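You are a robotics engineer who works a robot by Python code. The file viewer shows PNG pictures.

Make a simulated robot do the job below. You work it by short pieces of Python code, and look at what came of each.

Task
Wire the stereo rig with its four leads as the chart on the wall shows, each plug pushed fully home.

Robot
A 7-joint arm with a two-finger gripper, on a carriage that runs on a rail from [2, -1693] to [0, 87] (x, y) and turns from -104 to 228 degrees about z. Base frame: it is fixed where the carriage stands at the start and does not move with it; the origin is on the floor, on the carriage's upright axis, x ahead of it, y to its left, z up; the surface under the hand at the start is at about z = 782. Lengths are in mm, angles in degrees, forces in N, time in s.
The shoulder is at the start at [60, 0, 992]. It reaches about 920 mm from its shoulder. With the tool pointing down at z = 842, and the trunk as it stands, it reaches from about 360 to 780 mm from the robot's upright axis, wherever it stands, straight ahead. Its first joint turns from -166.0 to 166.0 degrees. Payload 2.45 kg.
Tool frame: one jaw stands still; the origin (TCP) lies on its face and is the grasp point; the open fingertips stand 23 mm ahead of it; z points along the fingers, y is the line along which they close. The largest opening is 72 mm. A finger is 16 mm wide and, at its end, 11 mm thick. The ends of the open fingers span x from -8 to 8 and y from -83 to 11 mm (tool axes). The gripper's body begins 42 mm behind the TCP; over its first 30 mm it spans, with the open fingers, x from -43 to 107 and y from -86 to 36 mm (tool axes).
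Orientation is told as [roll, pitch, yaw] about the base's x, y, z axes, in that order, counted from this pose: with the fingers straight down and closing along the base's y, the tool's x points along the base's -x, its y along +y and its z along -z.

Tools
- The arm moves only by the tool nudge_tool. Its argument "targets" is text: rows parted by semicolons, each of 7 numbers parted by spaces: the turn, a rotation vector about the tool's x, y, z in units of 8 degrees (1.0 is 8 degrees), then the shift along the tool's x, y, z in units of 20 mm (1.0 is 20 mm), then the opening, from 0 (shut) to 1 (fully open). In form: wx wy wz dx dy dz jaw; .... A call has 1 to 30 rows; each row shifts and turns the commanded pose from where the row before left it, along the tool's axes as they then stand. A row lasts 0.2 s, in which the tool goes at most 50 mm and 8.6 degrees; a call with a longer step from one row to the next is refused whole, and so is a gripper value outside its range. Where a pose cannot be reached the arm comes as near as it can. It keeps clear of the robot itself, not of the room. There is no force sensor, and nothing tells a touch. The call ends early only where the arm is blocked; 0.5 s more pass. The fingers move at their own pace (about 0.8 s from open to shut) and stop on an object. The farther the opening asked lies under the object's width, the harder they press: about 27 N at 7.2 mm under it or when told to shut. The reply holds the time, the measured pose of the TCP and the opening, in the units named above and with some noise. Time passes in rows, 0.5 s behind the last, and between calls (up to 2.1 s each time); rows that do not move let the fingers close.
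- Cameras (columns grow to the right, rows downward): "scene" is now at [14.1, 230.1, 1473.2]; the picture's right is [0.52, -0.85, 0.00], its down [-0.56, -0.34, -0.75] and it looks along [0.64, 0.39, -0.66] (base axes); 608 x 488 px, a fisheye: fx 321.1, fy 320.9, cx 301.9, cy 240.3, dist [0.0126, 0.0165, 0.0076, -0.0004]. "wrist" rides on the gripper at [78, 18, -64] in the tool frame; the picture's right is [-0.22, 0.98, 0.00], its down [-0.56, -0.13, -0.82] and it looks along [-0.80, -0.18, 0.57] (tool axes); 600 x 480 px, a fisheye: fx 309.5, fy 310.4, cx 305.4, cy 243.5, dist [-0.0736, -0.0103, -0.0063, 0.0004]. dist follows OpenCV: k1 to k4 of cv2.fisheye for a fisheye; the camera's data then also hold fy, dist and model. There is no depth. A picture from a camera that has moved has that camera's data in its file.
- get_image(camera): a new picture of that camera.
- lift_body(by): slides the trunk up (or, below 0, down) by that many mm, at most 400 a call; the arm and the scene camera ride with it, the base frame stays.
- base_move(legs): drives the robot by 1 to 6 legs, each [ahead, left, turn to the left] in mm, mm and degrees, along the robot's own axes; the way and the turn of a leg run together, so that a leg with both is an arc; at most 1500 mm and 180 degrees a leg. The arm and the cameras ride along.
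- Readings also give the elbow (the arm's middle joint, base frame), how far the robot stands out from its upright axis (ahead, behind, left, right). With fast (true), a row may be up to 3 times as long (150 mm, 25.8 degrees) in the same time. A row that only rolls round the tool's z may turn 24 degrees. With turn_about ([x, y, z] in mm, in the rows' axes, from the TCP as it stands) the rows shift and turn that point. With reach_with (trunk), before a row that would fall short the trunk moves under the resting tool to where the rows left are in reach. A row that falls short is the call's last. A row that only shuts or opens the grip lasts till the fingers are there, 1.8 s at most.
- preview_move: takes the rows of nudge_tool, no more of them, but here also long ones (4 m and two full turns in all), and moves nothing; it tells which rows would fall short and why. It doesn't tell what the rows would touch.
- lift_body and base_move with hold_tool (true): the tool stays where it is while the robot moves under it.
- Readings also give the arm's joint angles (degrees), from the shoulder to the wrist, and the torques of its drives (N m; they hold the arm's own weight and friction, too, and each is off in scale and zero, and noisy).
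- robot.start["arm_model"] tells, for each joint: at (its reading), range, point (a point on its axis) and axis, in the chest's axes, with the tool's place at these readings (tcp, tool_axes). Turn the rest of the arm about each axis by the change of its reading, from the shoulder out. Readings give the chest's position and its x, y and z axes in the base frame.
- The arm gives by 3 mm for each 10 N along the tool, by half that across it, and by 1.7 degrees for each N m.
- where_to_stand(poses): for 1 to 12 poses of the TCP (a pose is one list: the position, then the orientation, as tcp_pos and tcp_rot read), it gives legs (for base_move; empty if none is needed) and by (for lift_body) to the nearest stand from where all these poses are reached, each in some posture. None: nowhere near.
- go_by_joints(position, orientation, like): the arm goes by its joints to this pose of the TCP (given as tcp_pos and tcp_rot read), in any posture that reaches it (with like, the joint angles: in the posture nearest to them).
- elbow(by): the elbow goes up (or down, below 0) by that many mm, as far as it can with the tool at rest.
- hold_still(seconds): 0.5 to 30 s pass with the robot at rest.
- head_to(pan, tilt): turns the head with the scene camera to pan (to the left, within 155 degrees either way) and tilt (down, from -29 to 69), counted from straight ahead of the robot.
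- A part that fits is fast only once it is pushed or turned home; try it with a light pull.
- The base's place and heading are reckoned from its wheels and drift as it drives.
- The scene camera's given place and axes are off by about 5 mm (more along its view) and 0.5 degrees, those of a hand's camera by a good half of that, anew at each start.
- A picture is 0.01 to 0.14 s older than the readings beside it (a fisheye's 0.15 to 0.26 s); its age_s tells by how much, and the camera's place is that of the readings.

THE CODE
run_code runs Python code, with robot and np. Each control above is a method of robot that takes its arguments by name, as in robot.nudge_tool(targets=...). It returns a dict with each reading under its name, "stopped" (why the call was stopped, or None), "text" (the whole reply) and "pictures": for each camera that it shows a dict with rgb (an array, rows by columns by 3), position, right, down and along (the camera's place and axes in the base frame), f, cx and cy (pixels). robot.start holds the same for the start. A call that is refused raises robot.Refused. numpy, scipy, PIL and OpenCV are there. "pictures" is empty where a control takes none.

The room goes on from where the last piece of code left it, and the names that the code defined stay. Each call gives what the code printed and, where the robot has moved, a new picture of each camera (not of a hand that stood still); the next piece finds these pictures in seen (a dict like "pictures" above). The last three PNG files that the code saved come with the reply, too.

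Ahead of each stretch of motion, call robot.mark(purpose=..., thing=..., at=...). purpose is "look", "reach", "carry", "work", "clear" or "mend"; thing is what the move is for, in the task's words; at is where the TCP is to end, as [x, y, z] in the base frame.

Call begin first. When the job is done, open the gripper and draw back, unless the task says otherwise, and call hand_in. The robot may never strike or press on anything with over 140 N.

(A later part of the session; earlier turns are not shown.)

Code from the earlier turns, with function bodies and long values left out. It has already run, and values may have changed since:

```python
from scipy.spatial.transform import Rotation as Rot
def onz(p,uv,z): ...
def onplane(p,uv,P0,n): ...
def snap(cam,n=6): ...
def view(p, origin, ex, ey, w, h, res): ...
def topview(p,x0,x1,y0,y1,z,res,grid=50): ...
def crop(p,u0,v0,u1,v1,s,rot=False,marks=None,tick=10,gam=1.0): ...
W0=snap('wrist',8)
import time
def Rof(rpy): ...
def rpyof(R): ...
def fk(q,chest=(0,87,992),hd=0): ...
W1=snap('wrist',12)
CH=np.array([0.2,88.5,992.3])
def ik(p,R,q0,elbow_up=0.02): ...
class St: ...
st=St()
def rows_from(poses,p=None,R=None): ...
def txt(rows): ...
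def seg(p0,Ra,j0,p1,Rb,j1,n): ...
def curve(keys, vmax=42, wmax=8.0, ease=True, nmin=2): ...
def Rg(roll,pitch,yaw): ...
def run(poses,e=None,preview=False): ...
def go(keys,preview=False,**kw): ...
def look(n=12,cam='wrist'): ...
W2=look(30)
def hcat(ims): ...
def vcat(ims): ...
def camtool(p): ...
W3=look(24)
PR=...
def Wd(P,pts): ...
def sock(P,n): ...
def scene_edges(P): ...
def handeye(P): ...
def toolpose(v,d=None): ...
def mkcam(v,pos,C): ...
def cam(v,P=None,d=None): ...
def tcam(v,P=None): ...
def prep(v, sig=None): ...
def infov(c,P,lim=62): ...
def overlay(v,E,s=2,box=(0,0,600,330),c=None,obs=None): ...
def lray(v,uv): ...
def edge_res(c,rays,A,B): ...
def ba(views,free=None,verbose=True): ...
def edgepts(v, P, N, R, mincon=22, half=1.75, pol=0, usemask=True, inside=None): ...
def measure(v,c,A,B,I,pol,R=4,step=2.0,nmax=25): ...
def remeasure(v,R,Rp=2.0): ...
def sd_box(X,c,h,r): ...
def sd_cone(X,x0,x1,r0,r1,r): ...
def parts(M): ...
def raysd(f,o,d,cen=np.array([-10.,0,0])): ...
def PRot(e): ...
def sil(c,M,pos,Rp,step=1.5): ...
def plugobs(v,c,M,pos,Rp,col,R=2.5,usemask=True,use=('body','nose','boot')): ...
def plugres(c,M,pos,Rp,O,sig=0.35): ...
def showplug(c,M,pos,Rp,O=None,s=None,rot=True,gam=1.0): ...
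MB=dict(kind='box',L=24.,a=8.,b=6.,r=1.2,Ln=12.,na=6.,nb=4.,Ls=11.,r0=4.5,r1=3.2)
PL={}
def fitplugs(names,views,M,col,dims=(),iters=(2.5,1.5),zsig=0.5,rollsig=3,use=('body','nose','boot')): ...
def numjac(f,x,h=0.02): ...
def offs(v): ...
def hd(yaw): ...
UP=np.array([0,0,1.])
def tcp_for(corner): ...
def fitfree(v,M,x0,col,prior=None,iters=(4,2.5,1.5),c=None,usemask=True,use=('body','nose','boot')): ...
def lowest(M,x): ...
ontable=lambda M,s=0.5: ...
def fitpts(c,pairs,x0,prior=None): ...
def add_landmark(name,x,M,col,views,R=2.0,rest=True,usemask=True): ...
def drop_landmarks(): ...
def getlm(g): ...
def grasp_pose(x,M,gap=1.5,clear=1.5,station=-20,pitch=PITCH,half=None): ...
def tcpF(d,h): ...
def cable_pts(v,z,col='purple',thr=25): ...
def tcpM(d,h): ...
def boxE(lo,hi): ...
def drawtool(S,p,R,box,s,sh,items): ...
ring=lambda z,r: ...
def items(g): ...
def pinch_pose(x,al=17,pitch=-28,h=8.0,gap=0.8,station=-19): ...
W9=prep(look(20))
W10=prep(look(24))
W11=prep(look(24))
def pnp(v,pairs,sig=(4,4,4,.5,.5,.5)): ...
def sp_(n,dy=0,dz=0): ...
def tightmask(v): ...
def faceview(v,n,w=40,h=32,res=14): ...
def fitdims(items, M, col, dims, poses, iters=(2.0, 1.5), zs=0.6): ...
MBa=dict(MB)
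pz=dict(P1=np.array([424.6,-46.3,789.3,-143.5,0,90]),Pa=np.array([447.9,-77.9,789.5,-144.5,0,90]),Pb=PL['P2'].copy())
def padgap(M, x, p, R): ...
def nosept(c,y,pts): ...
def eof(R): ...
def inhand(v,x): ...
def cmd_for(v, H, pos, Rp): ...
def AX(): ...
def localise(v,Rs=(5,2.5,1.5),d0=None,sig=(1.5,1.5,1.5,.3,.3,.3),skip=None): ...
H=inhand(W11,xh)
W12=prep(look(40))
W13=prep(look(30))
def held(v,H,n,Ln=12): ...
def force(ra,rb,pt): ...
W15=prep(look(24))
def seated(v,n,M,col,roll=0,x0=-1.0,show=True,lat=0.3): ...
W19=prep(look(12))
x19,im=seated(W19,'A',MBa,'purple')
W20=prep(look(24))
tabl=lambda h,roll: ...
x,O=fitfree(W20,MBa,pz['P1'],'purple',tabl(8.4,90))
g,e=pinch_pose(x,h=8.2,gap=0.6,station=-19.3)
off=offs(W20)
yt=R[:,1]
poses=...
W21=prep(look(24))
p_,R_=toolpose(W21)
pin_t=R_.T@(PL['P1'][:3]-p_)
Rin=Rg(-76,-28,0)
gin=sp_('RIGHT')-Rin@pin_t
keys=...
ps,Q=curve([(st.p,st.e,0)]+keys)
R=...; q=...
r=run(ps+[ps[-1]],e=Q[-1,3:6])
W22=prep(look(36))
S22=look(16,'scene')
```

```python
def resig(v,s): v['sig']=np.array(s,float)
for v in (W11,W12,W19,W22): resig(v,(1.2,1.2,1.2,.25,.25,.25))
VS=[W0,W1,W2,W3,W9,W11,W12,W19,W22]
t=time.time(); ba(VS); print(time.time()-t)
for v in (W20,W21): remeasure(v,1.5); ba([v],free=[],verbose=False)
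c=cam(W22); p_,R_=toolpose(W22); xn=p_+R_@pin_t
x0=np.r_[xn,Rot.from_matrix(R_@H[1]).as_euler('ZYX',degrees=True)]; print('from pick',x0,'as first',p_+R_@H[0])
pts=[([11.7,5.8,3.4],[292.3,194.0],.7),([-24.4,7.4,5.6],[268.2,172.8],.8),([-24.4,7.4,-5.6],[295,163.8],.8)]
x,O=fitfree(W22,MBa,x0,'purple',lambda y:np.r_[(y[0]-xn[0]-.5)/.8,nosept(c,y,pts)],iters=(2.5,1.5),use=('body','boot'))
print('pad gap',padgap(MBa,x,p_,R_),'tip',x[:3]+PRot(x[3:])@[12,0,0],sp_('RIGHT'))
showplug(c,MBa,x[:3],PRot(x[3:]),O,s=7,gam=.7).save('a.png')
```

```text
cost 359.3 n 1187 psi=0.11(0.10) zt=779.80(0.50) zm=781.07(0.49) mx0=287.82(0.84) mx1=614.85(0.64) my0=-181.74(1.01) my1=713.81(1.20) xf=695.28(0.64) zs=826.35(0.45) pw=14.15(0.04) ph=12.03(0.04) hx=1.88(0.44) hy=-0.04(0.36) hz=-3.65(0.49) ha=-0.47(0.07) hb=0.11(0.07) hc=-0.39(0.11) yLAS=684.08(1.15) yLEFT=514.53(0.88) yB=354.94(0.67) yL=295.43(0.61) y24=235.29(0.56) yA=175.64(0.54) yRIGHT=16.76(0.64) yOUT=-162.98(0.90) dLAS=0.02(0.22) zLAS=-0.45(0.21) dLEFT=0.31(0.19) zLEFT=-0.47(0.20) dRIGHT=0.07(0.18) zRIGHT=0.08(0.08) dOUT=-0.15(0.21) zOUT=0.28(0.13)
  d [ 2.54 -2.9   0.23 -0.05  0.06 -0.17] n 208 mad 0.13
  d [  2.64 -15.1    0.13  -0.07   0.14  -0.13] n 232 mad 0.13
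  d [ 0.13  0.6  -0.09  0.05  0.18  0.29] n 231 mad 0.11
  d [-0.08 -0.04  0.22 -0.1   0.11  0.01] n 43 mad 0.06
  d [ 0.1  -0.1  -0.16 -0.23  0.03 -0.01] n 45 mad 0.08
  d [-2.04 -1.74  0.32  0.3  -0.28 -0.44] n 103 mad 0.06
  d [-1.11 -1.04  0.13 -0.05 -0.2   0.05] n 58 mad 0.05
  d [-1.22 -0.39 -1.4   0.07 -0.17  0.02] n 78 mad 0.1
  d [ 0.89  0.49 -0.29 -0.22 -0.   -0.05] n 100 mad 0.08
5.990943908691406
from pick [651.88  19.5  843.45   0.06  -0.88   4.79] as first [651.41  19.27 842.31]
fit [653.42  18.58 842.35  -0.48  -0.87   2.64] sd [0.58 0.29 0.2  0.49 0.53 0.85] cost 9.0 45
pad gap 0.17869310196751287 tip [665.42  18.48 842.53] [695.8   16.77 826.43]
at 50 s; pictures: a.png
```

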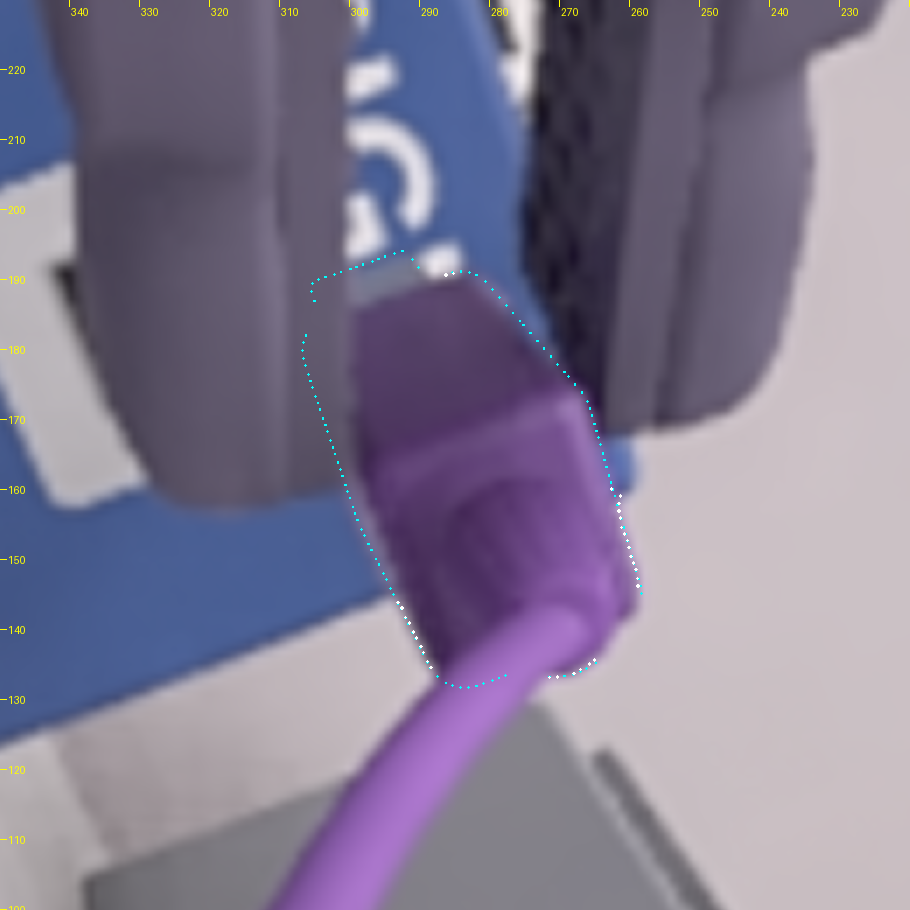

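```python
xh=np.array([652.7,18.85,842.3,-0.2,-0.87,3.2]); H1=H; H=inhand(W22,xh)
p1,R1=cmd_for(W22,H,sp_('RIGHT')-(12+4.5)*AX()+[0,0,.3],PRot([PR['psi'],0,.7])); print(p1,eof(R1))
ps=seg(st.p,st.R,0,p1-8*AX()+[0,0,1.5],R1,0,3)+[(p1-2*AX(),R1,0),(p1,R1,0),(p1,R1,0)]
r=run(ps,e=eof(R1))
W23=prep(look(36)); localise(W23,d0=W22,skip=('pLAS','pLEFT','fLAS','fLEFT'))
xp=held(W23,H,'RIGHT')
overlay(W23,scene_edges(PR),box=(100,0,600,480),s=2.2,obs=W23['obs']).save('a.png')
hcat([showplug(cam(W23),MBa,xp[:3],PRot(xp[3:]),s=6,gam=.7),vcat([faceview(W12,'A',24,16,25),faceview(W23,'RIGHT',24,16,25)])]).save('b.png')
```

```text
[655.12  43.37 825.88] [-78.47 -23.63   4.55]
t 51.4 stopped None tcp [654.4, 44.3, 827.0] [-79.5, -4.7, 27.7] grip 12.5
  cmd [655.12  43.37 825.88] err [-0.72  0.93  1.12] rot err [-0.03 -0.13 -0.06]
  q [-45.8, 76.9, -51.0, 98.3, -77.5, 38.4, 60.0] tau [-0.57, -20.34, -6.12, -1.02, -0.36, 0.73, -0.13] elbow [362.0, 351.0, 1063.2] chest [-0.8, 84.8, 993.0]
loc: off [-1.8   0.61 -0.31] rot [-0.04 -0.35 -0.32] mad 0.07 {'m_far': 15, 'pRIGHT_t': 2, 'pRIGHT_l': 2, 'pOUT_t': 6, 'pOUT_b': 2, 'pOUT_l': 10, 'fRIGHT_b': 8, 'fC_b': 5}
pred [677.33  15.59 827.06  -0.12  -0.45   0.93] tip-sock [-6.47 -1.2   0.73]
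at 51 s; pictures: scene, wrist, a.png, b.png
```

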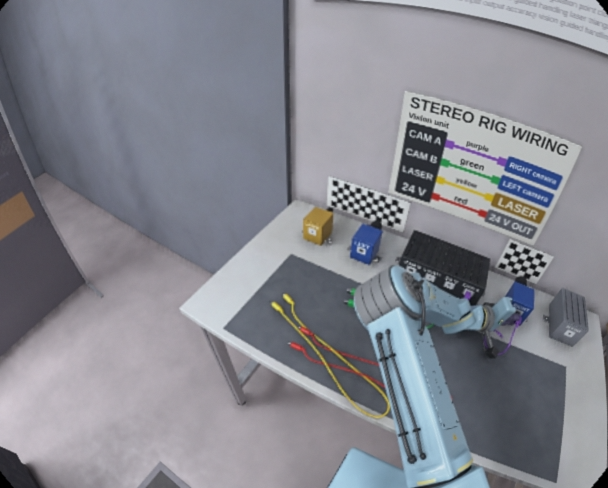

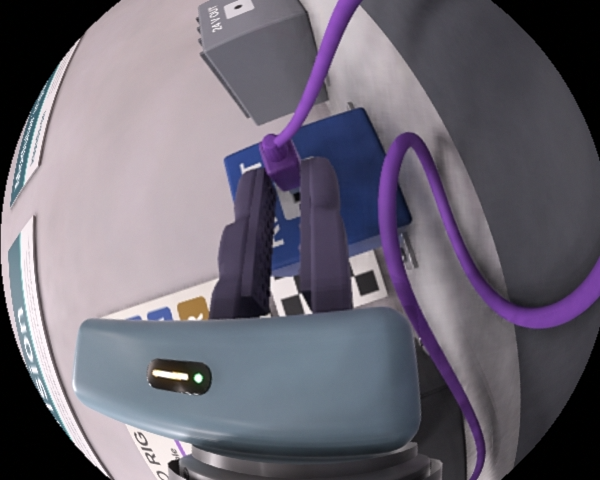

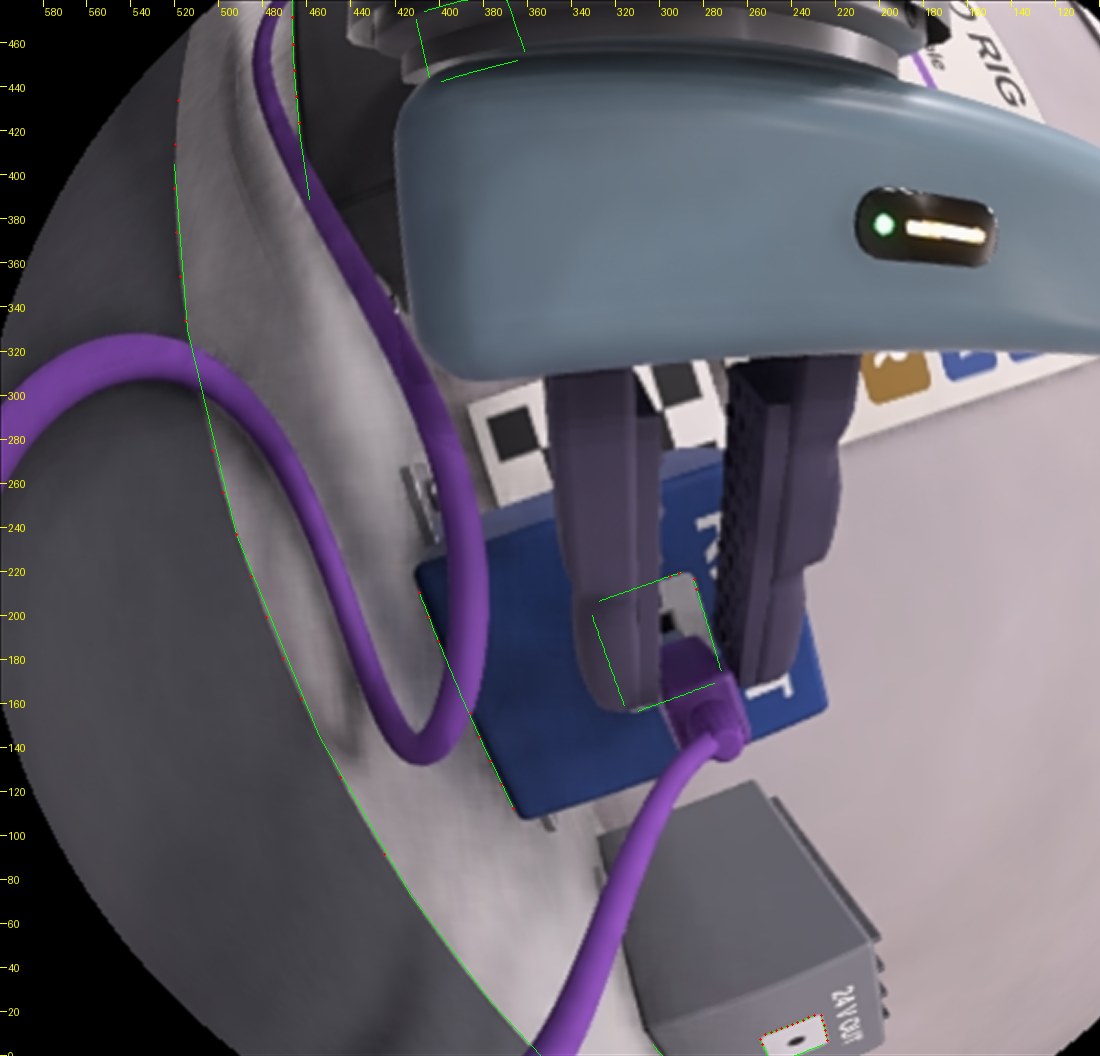

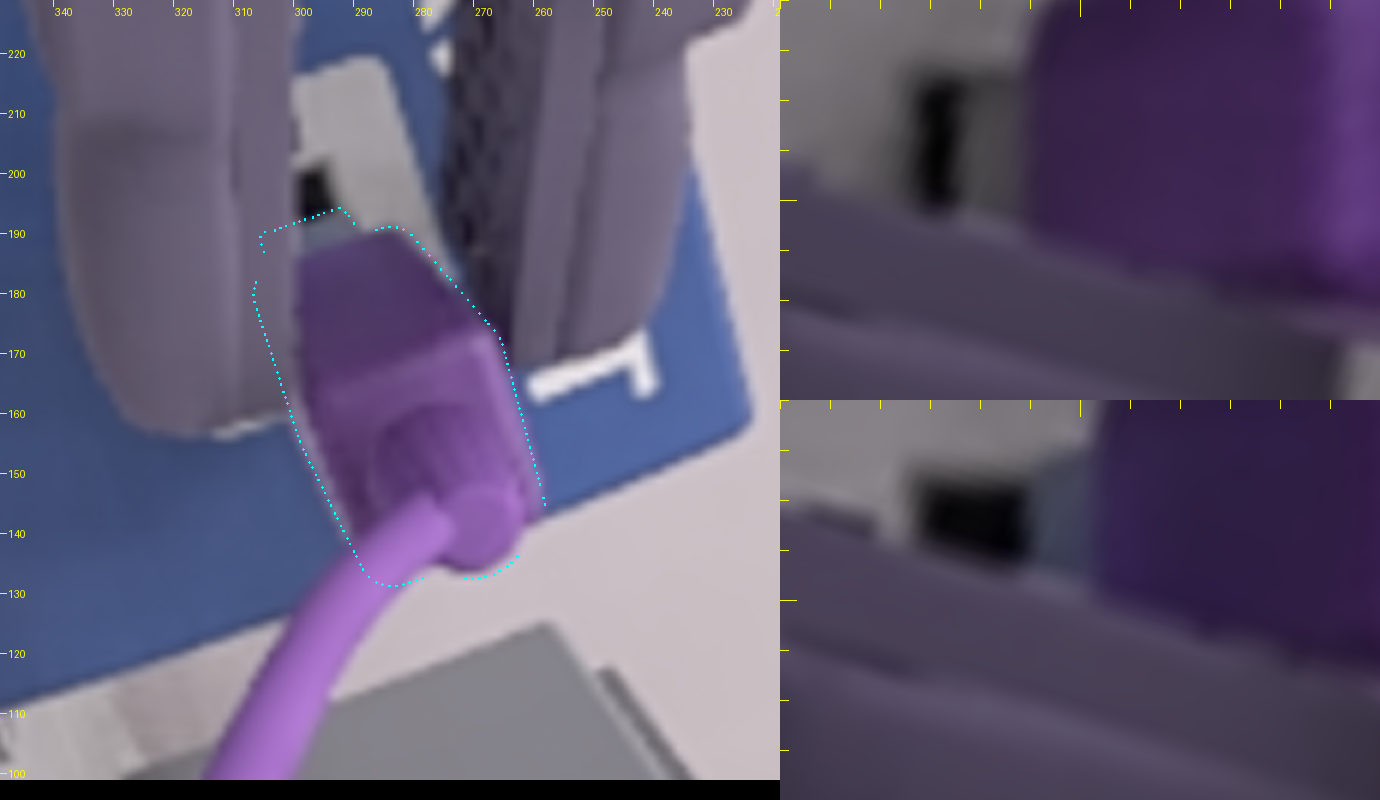

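```python
hcat([crop(W12,280,180,305,205,22,rot=True,gam=.7,tick=1),crop(W23,280,180,305,205,22,rot=True,gam=.7,tick=1)]).save('a.png')
hcat([crop(W22,250,120,310,205,10,rot=True,gam=.7,tick=5),crop(W23,250,120,310,205,10,rot=True,gam=.7,tick=5)]).save('b.png')
c=cam(W23); print(c['position'],cam(W12)['position']-sp_('A'),c['position']-sp_('RIGHT'))
```

```text
[550.93  69.43 813.31] [-140.74   52.38  -14.63] [-144.87   52.66  -13.11]
at 51 s; pictures: a.png, b.png
```

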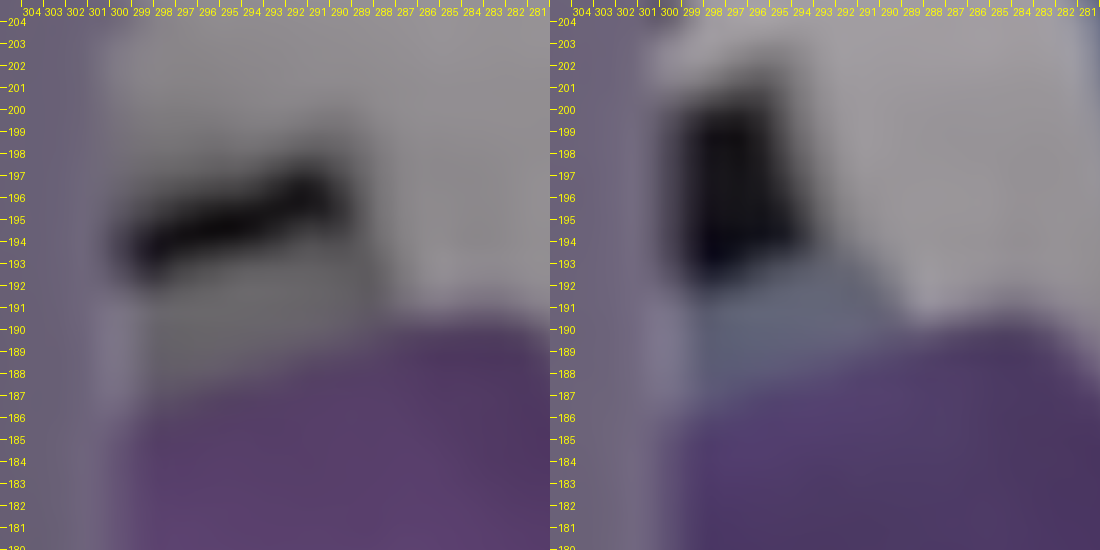

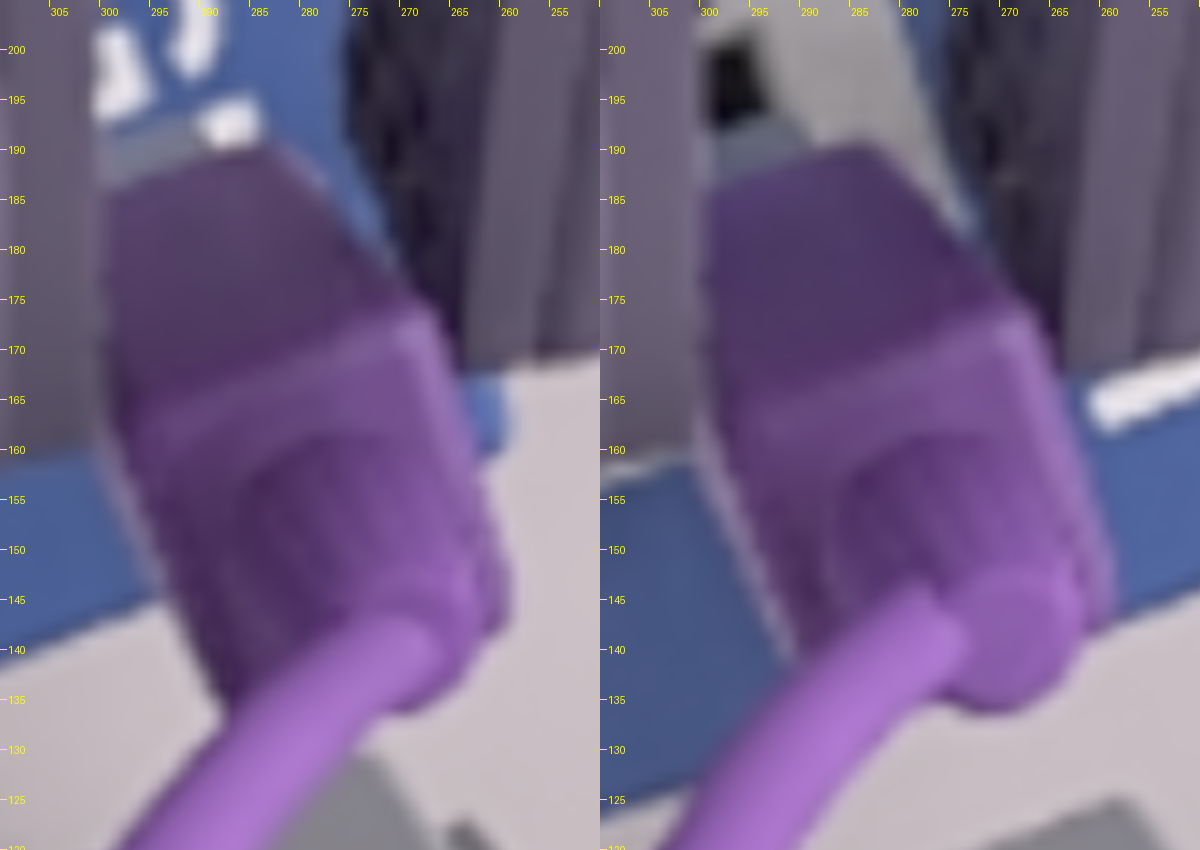

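```python
def corner_at(v,n,uv,d): return onplane(cam(v),[uv],sp_(n)-d*AX(),AX())[0]-sp_(n)
a=corner_at(W12,'A',[289.9,194.2],3.0)-corner_at(W12,'A',[289.5,198],0); b=corner_at(W23,'RIGHT',[291.7,193.6],6.3)-corner_at(W23,'RIGHT',[294.6,202],0)
print(a,b); corr=(a+[0,.1,.26])-b; corr[0]=0; print(corr)
corr=np.array([0,.5*(corr[1]+1.6),.5*(corr[2]-.75)])
robot.mark(purpose="work",thing="push the purple plug home in the RIGHT camera",at=[float(k) for k in st.p+18.5*AX()+corr])
p0=st.p+corr; R=st.R
r=run([(p0+d*AX(),R,0) for d in (2,4,5.5,7.5,9.5,9.5)])
W24=prep(look(24)); localise(W24,d0=W23,skip=W23['skip'],sig=(3,1.5,1.5,.3,.3,.4)); xp=held(W24,H,'RIGHT'); force(W23['rd'],r,sp_('RIGHT'))
hcat([showplug(cam(W24),MBa,xp[:3],PRot(xp[3:]),s=6,gam=.7),vcat([faceview(W13,'A',24,16,25),faceview(W24,'RIGHT',24,16,25)])]).save('b.png')
```

```text
[-3.   -0.76 -1.1 ] [-6.3  -2.46 -0.68]
[ 0.    1.8  -0.16]
t 52.9 stopped None tcp [661.4, 45.9, 826.3] [-79.4, -4.8, 27.3] grip 11.9
  cmd [664.62  45.1  825.42] err [-3.22  0.8   0.88] rot err [ 0.1  -0.17 -0.45]
  q [-45.0, 76.8, -50.4, 96.4, -76.4, 39.8, 57.5] tau [-0.17, -20.59, -6.85, -2.58, -0.96, 0.33, -0.19] elbow [364.0, 349.8, 1059.3] chest [-1.1, 84.9, 993.0]
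loc: off [-5.48  1.38  0.62] rot [ 0.07  0.14 -0.26] mad 0.12 {'m_far': 22, 'pRIGHT_l': 3, 'pRIGHT_r': 4, 'pOUT_t': 5, 'pOUT_l': 7, 'fRIGHT_b': 7, 'fC_b': 5}
pred [683.19  18.1  827.29  -0.07   0.04   1.05] tip-sock [-0.61  1.32  0.85]
force by the arm [ 5.56 -1.31 -0.23] sd [0.81 0.73 0.52] res [-0.1   0.31  0.12  0.42 -0.91  0.3  -0.68]
at 53 s; pictures: scene, wrist, b.png
```

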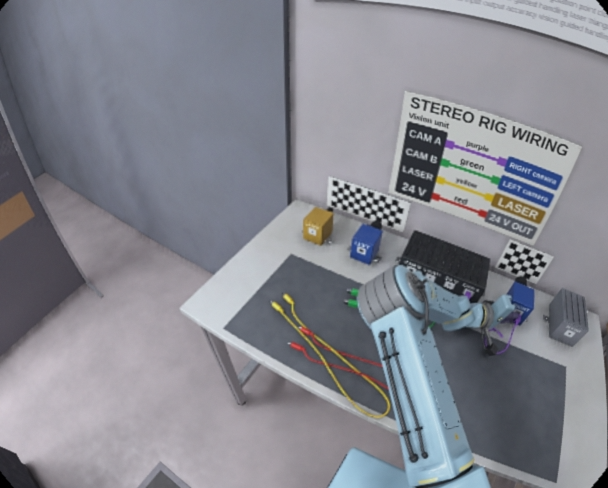

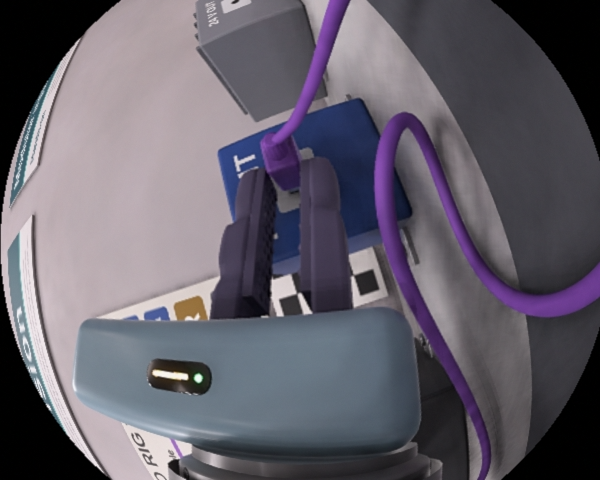

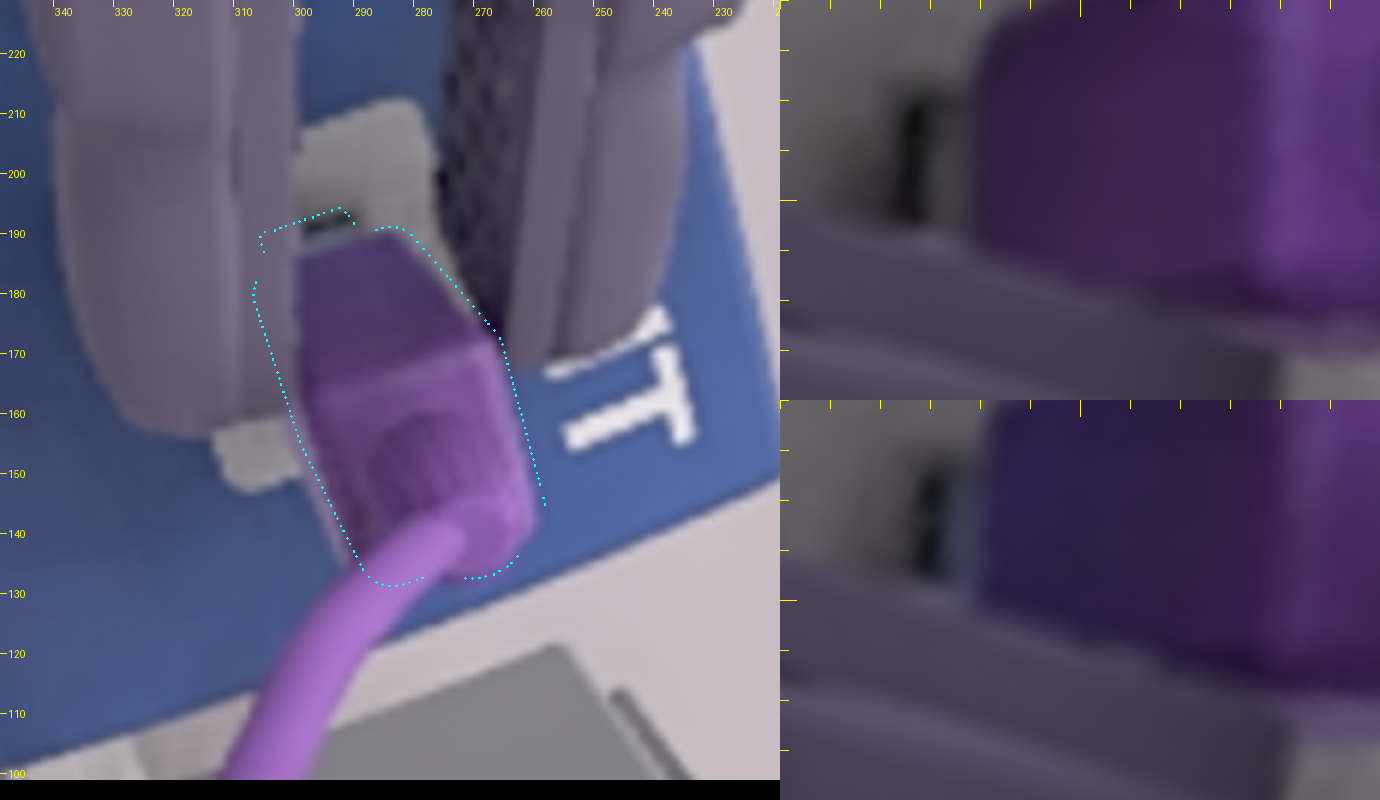

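```python
p0=st.p.copy(); R=st.R
r=run([(p0+d*AX()+[0,.02*d,0],R,0) for d in (2.5,5.5,8.5,11,13,14.5,14.5)])
W25=prep(look(24)); localise(W25,d0=W24,skip=W23['skip'],sig=(5,2,2,.4,.4,.7)); xp=held(W25,H,'RIGHT'); force(W23['rd'],r,sp_('RIGHT'))
x25,im=seated(W25,'RIGHT',MBa,'purple')
hcat([im,vcat([faceview(W15,'A',32,24,20),faceview(W25,'RIGHT',32,24,20)])]).save('b.png')
overlay(W25,scene_edges(PR),box=(100,0,600,480),s=2.2,obs=W25['obs']).save('a.png')
```

```text
t 54.6 stopped None tcp [671.0, 46.6, 826.7] [-79.8, -4.8, 26.4] grip 12.3
  cmd [679.12  45.41 825.42] err [-8.12  1.19  1.28] rot err [-0.25 -0.36 -1.39]
  q [-43.4, 77.0, -49.4, 93.2, -74.7, 42.2, 53.5] tau [-0.37, -21.37, -6.96, -6.4, -2.48, -1.47, -0.29] elbow [368.3, 339.8, 1061.4] chest [-0.7, 84.0, 994.5]
loc: off [-8.06  0.95 -0.02] rot [-0.26 -0.54 -1.34] mad 0.08 {'m_far': 21, 'pRIGHT_b': 3, 'pRIGHT_l': 4, 'pRIGHT_r': 2, 'pOUT_t': 2, 'fRIGHT_b': 5, 'fC_b': 7}
pred [694.56  17.55 827.09  -1.14  -0.64   0.72] tip-sock [10.76  0.55  0.8 ]
force by the arm [19.06 -2.59 -2.94] sd [0.77 0.72 0.54] res [-0.28 -0.5   0.75  2.4  -3.18 -0.17 -0.6 ]
fit [695.19  16.88 826.21  -0.08   0.81   1.85] sd [0.75 0.25 0.13 0.59 0.44 1.08] cost 10.0 58
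  shoulder - plate [-0.61  0.11 -0.21]
at 55 s; pictures: scene, wrist, b.png, a.png
```

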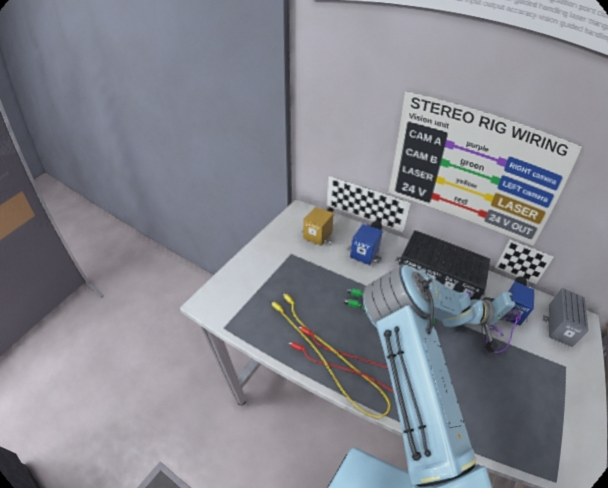

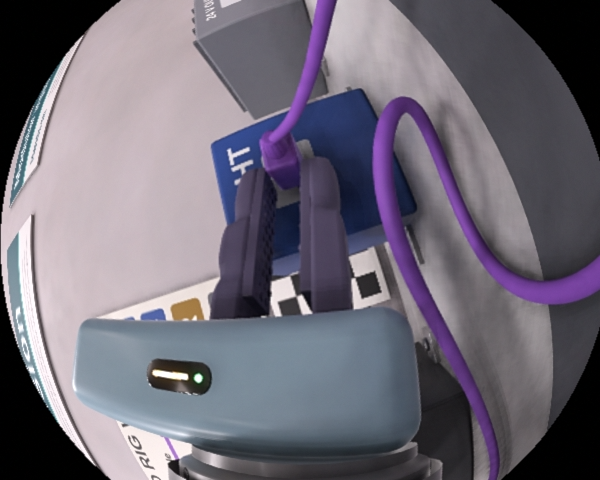

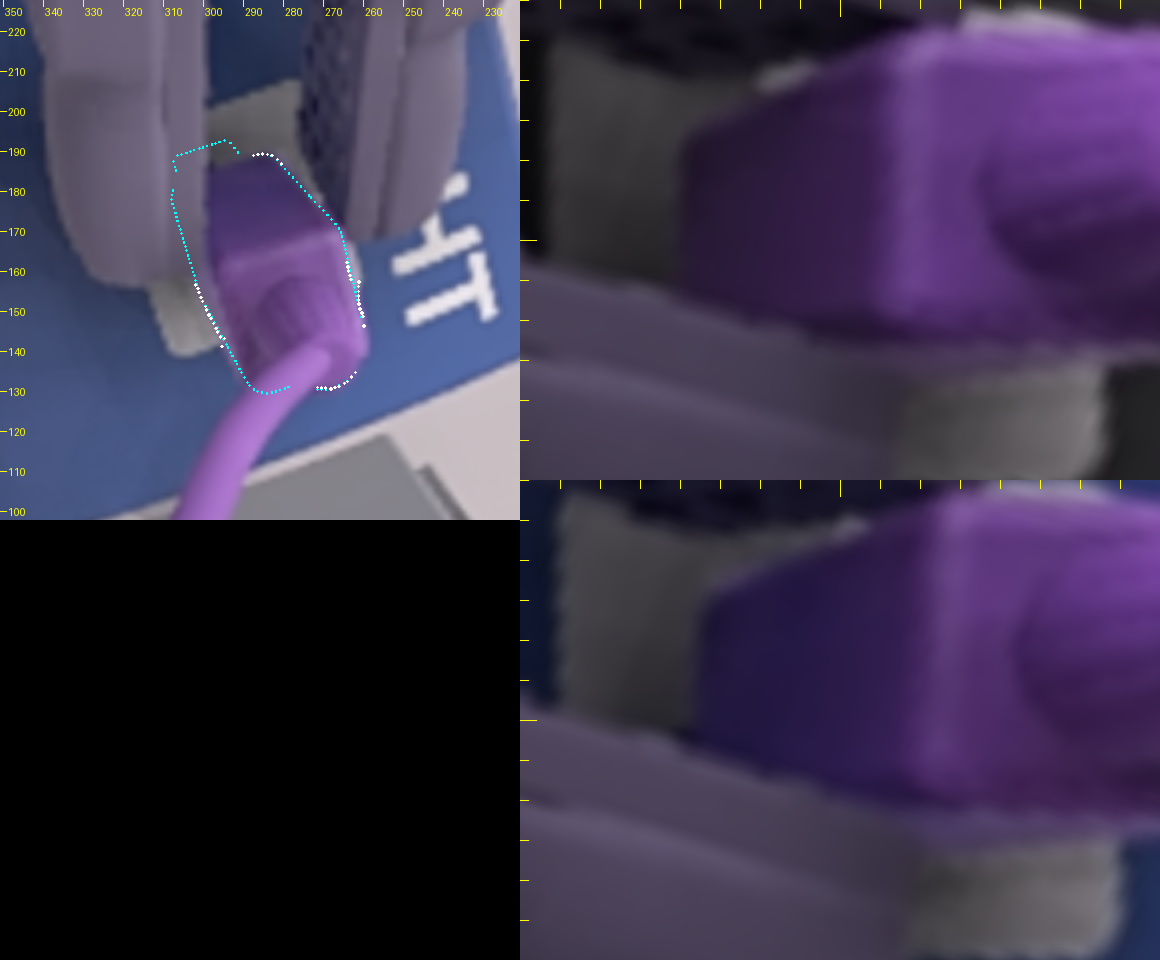

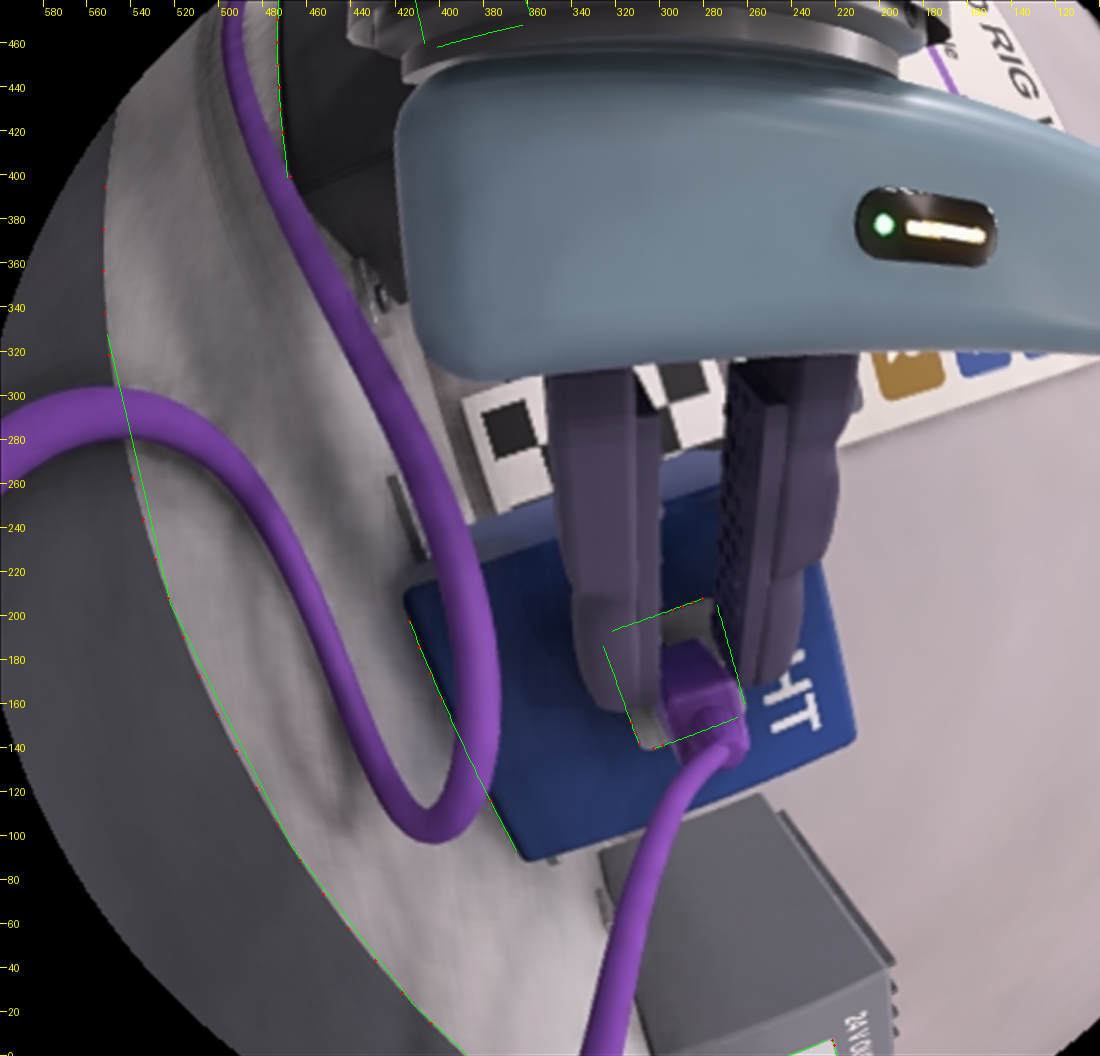

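```python
robot.mark(purpose="work",thing="light pull on the purple plug in the RIGHT camera",at=[float(a) for a in st.p-11*AX()])
p0=st.p.copy(); R=st.R
r=run([(p0-d*AX(),R,0) for d in (4,8,10.8,10.8)])
W26=prep(look(20)); localise(W26,d0=W23,Rs=(8,3,1.5),skip=W23['skip'],sig=(6,2,2,.5,.5,.8)); force(W23['rd'],r,sp_('RIGHT'))
print('tool moved',toolpose(W26)[0]-toolpose(W25)[0])
hcat([crop(v,200,70,400,240,3.5,rot=True,gam=.7) for v in (W25,W26)]).save('b.png')
```

```text
t 55.5 stopped None tcp [670.0, 46.6, 827.3] [-79.7, -4.7, 28.1] grip 12.5
  cmd [668.32  45.39 825.42] err [1.68 1.21 1.88] rot err [-0.21 -0.23  0.32]
  q [-44.4, 77.2, -50.6, 95.0, -76.7, 39.4, 57.2] tau [-0.87, -18.13, -4.36, 1.48, 0.75, 1.05, -0.08] elbow [369.0, 343.4, 1060.4] chest [-0.2, 83.3, 992.4]
loc: off [2.47 0.53 0.13] rot [-0.15 -0.41  0.04] mad 0.12 {'m_far': 21, 'pRIGHT_b': 3, 'pRIGHT_l': 3, 'pRIGHT_r': 2, 'fRIGHT_b': 6, 'fC_b': 6}
force by the arm [-8.05  1.08 -2.13] sd [0.81 0.73 0.53] res [-0.33  1.04 -0.94 -1.3   1.97 -0.04  0.53]
tool moved [-0.27 -0.44  0.15]
at 56 s; pictures: scene, wrist, b.png
```

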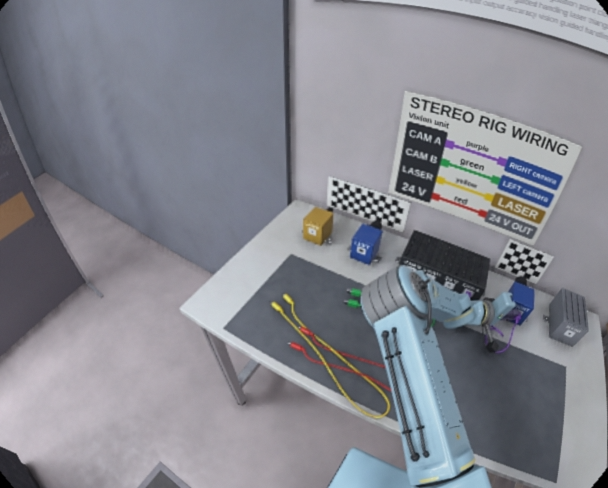

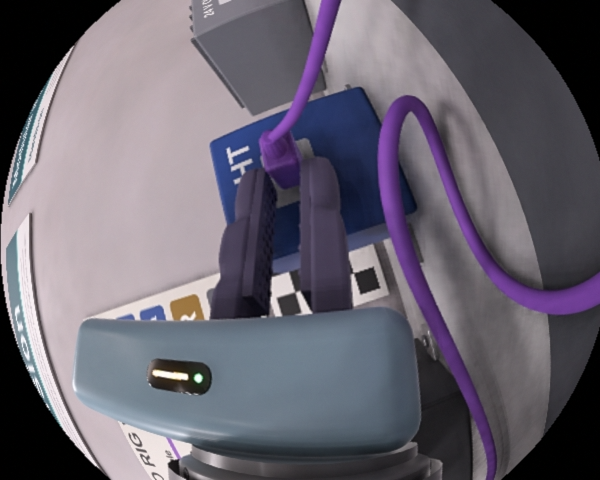

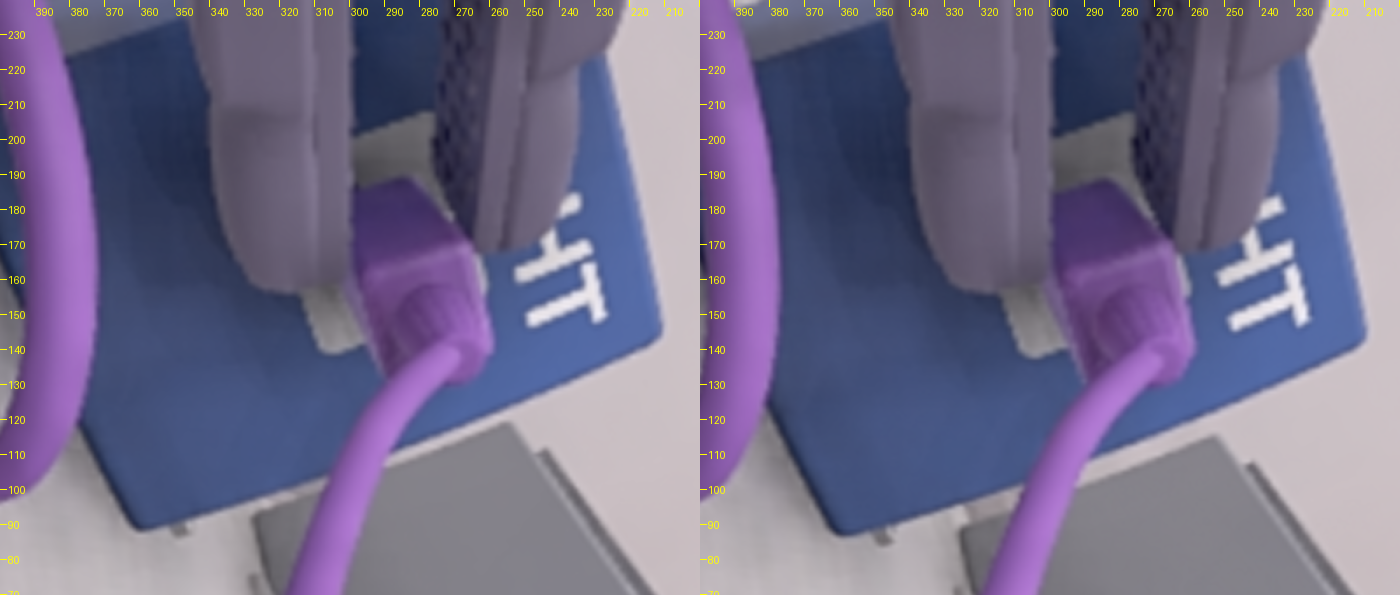

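```python
c0=cam(W0)
for nm,f,b in (('G1',[391.3,107.5],[378,112]),('G2',[384.5,88],[371,92.3])):
    a=onz(c0,[f,b],PR['zm']+12); yaw=np.degrees(np.arctan2(*(a[0]-a[1])[[1,0]])); PL[nm]=np.r_[a[0][:2],PR['zm']+6,yaw,0,0]
MG=dict(MBa)
im=fitplugs(['G1','G2'],[W0,W1],MG,'green',iters=(2,1.2),use=('body','boot')); im.save('a.png')
PITCH=-24
g,e=grasp_pose(PL['G1'],MB,pitch=PITCH); print(g,e)
p0=st.p.copy(); R=st.R; zt=R[:,2]; yt=R[:,1]; pn=p0+3.2*AX()
robot.mark(purpose="clear",thing="purple plug in the RIGHT camera",at=[float(a) for a in pn-26*zt+8*UP])
ps=[(p0+3*AX(),R,0),(p0+5.5*AX(),R,0),(pn+1*AX(),R,0),(pn,R,.26),(pn+1.0*yt-1.5*zt,R,.26),(pn+1.2*yt-12*zt,R,.26),(pn-26*zt+8*UP,R,.26)]
tail,Q=curve([(ps[-1][0],st.e,.26),(ps[-1][0]+[-25,10,50],[-62,-23,2],.3),([600,150,925],[-35,-23,12],.33)],vmax=36)
r=run(ps+tail,e=Q[-1,3:6])
W27=prep(look(20)); S27=look(12,'scene')
```

```text
G1 [567.8  482.24 787.36 102.07  -0.37  -0.77] sd [0.67 0.5  0.82 2.22 2.95 2.97]
G2 [529.21 474.05 787.29 101.38  -0.09  -1.62] sd [0.65 0.5  0.81 2.07 2.94 2.94]
cost 21.7 132 view shifts [0.02 0.06]
[563.12 458.69 806.84] [0, -24, 102.07373159502444]
t 58.7 stopped None tcp [598.0, 151.6, 925.8] [-37.3, -18.6, 25.4] grip 24.0
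  cmd [600. 150. 925.] err [-2.   1.6  0.8] rot err [-0.06  0.04 -0.3 ]
  q [-40.3, 37.5, -30.4, 111.7, -60.0, 24.7, 41.9] tau [0.09, -16.82, -2.2, -4.27, -0.24, 0.22, -0.36] elbow [281.7, 244.2, 1294.1] chest [-0.7, 83.5, 992.3]
at 59 s; pictures: scene, wrist, a.png
```

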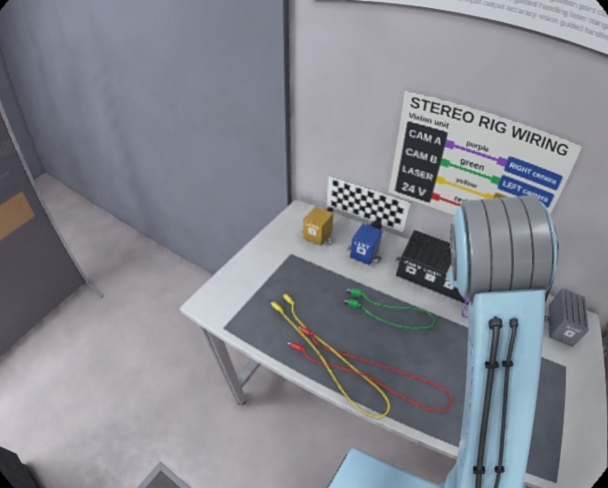

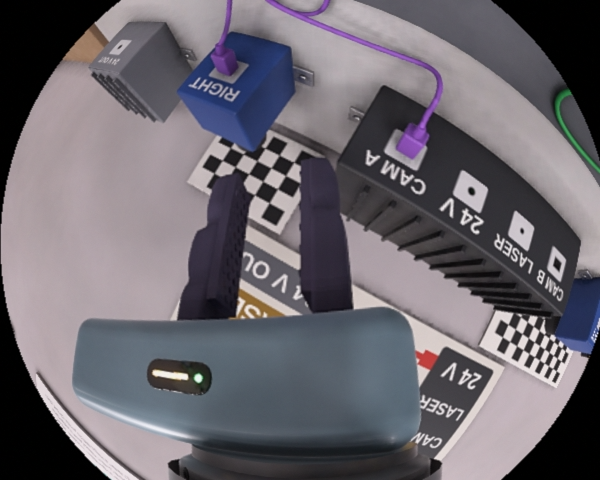

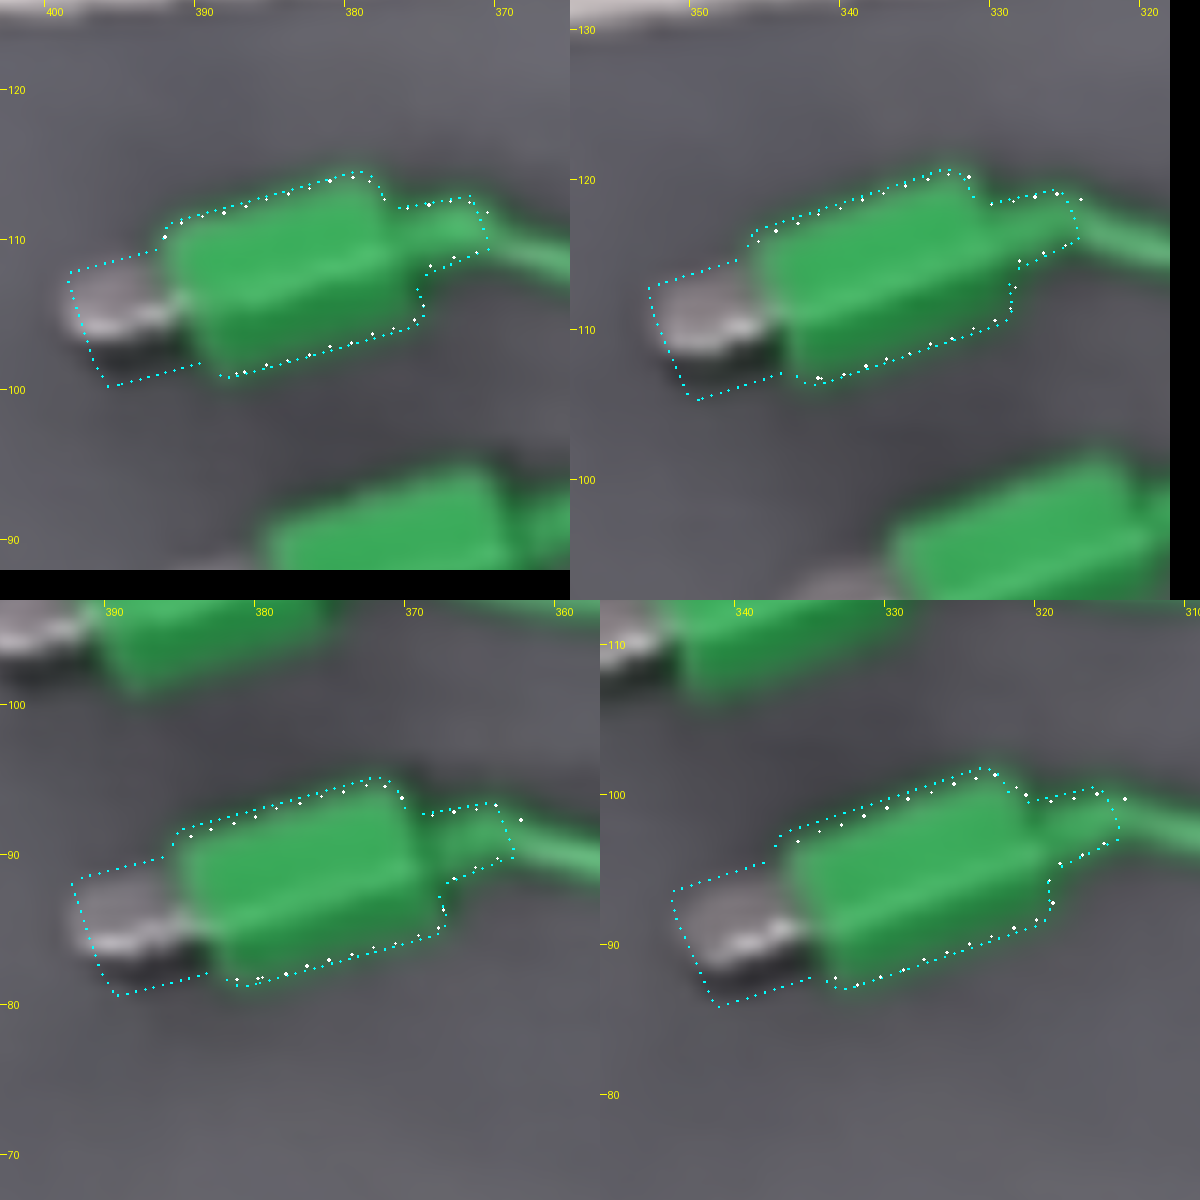

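```python
W27['rgb']=snap('wrist',30)['rgb']
localise(W27,Rs=(6,3,1.5),skip=('pLAS','pLEFT','fLAS','fLEFT'))
xa_,im1=seated(W27,'A',MBa,'purple',lat=.15); xb_,im2=seated(W27,'RIGHT',MBa,'purple',lat=.15)
vcat([hcat([im1,im2]),hcat([faceview(W27,'A',36,32,16),faceview(W27,'RIGHT',36,32,16)])]).save('a.png')
robot.mark(purpose="reach",thing="first plug of the green lead",at=[float(a) for a in g])
keys=[([575,350,900],[-8,-24,70],.36),(g+[0,-6,48],np.array(e)+[0,0,-4],.36),(g+24*UP,e,.36)]
ps,Q=curve([(st.p,st.e,st.jaw)]+keys); print(len(ps),run(ps,preview=True))
q=np.array(st.last['joint angles'])
for (p,R,j) in ps[::2]+ps[-1:]:
    q,er=ik(p,R,q); print(p,q.round(0),round(er,2))
```

```text
loc: off [ 0.28 -2.18 -0.75] rot [-0.33  0.08 -0.64] mad 0.15 {'m_far': 15, 'pB_t': 8, 'pB_b': 9, 'pB_l': 10, 'pB_r': 10, 'pL_t': 10, 'pL_b': 10, 'pL_l': 10, 'pL_r': 10, 'p24_t': 10, 'p24_b': 10, 'p24_l': 10, 'p24_r': 10, 'pA_t': 10, 'pA_b': 7, 'pA_l': 10, 'pA_r': 10, 'pRIGHT_t': 10, 'pRIGHT_b': 5, 'pRIGHT_l': 10, 'pRIGHT_r': 4, 'pOUT_t': 4, 'pOUT_b': 5, 'pOUT_l': 8, 'pOUT_r': 8, 'fRIGHT_b': 10, 'fOUT_b': 10, 'fC_b': 10}
fit [693.26 175.75 826.35  -0.43   0.08   1.92] sd [0.61 0.11 0.15 0.41 0.87 1.3 ] cost 7.8 61
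  shoulder - plate [-2.18  0.11  0.  ]
fit [694.32  16.75 826.47   0.4   -0.03  -0.99] sd [0.44 0.14 0.13 0.76 0.66 1.57] cost 6.2 63
  shoulder - plate [-1.48 -0.02  0.04]
14 every row is in reach
[598.44 161.81 924.87] [-39.  36. -29. 113. -60.  21.  42.] 0.0
[592.68 206.3  922.35] [-33.  33. -19. 114. -59.  13.  35.] 0.0
[586.81 253.   916.96] [-19.  32.   1. 113. -56.  11.  21.] 0.01
[580.84 301.62 909.21] [ -3.  36.  25. 110. -51.  16.   1.] 0.01
[574.77 351.87 899.62] [  4.  44.  41. 103. -49.  26. -19.] 0.01
[567.34 409.48 884.12] [  3.  54.  50.  94. -48.  38. -39.] 0.01
[563.12 455.17 848.35] [ -1.  63.  53.  84. -49.  49. -57.] 0.01
[563.12 458.69 830.84] [ -2.  66.  53.  83. -50.  49. -60.] 0.0
at 59 s; pictures: scene, wrist, a.png
```

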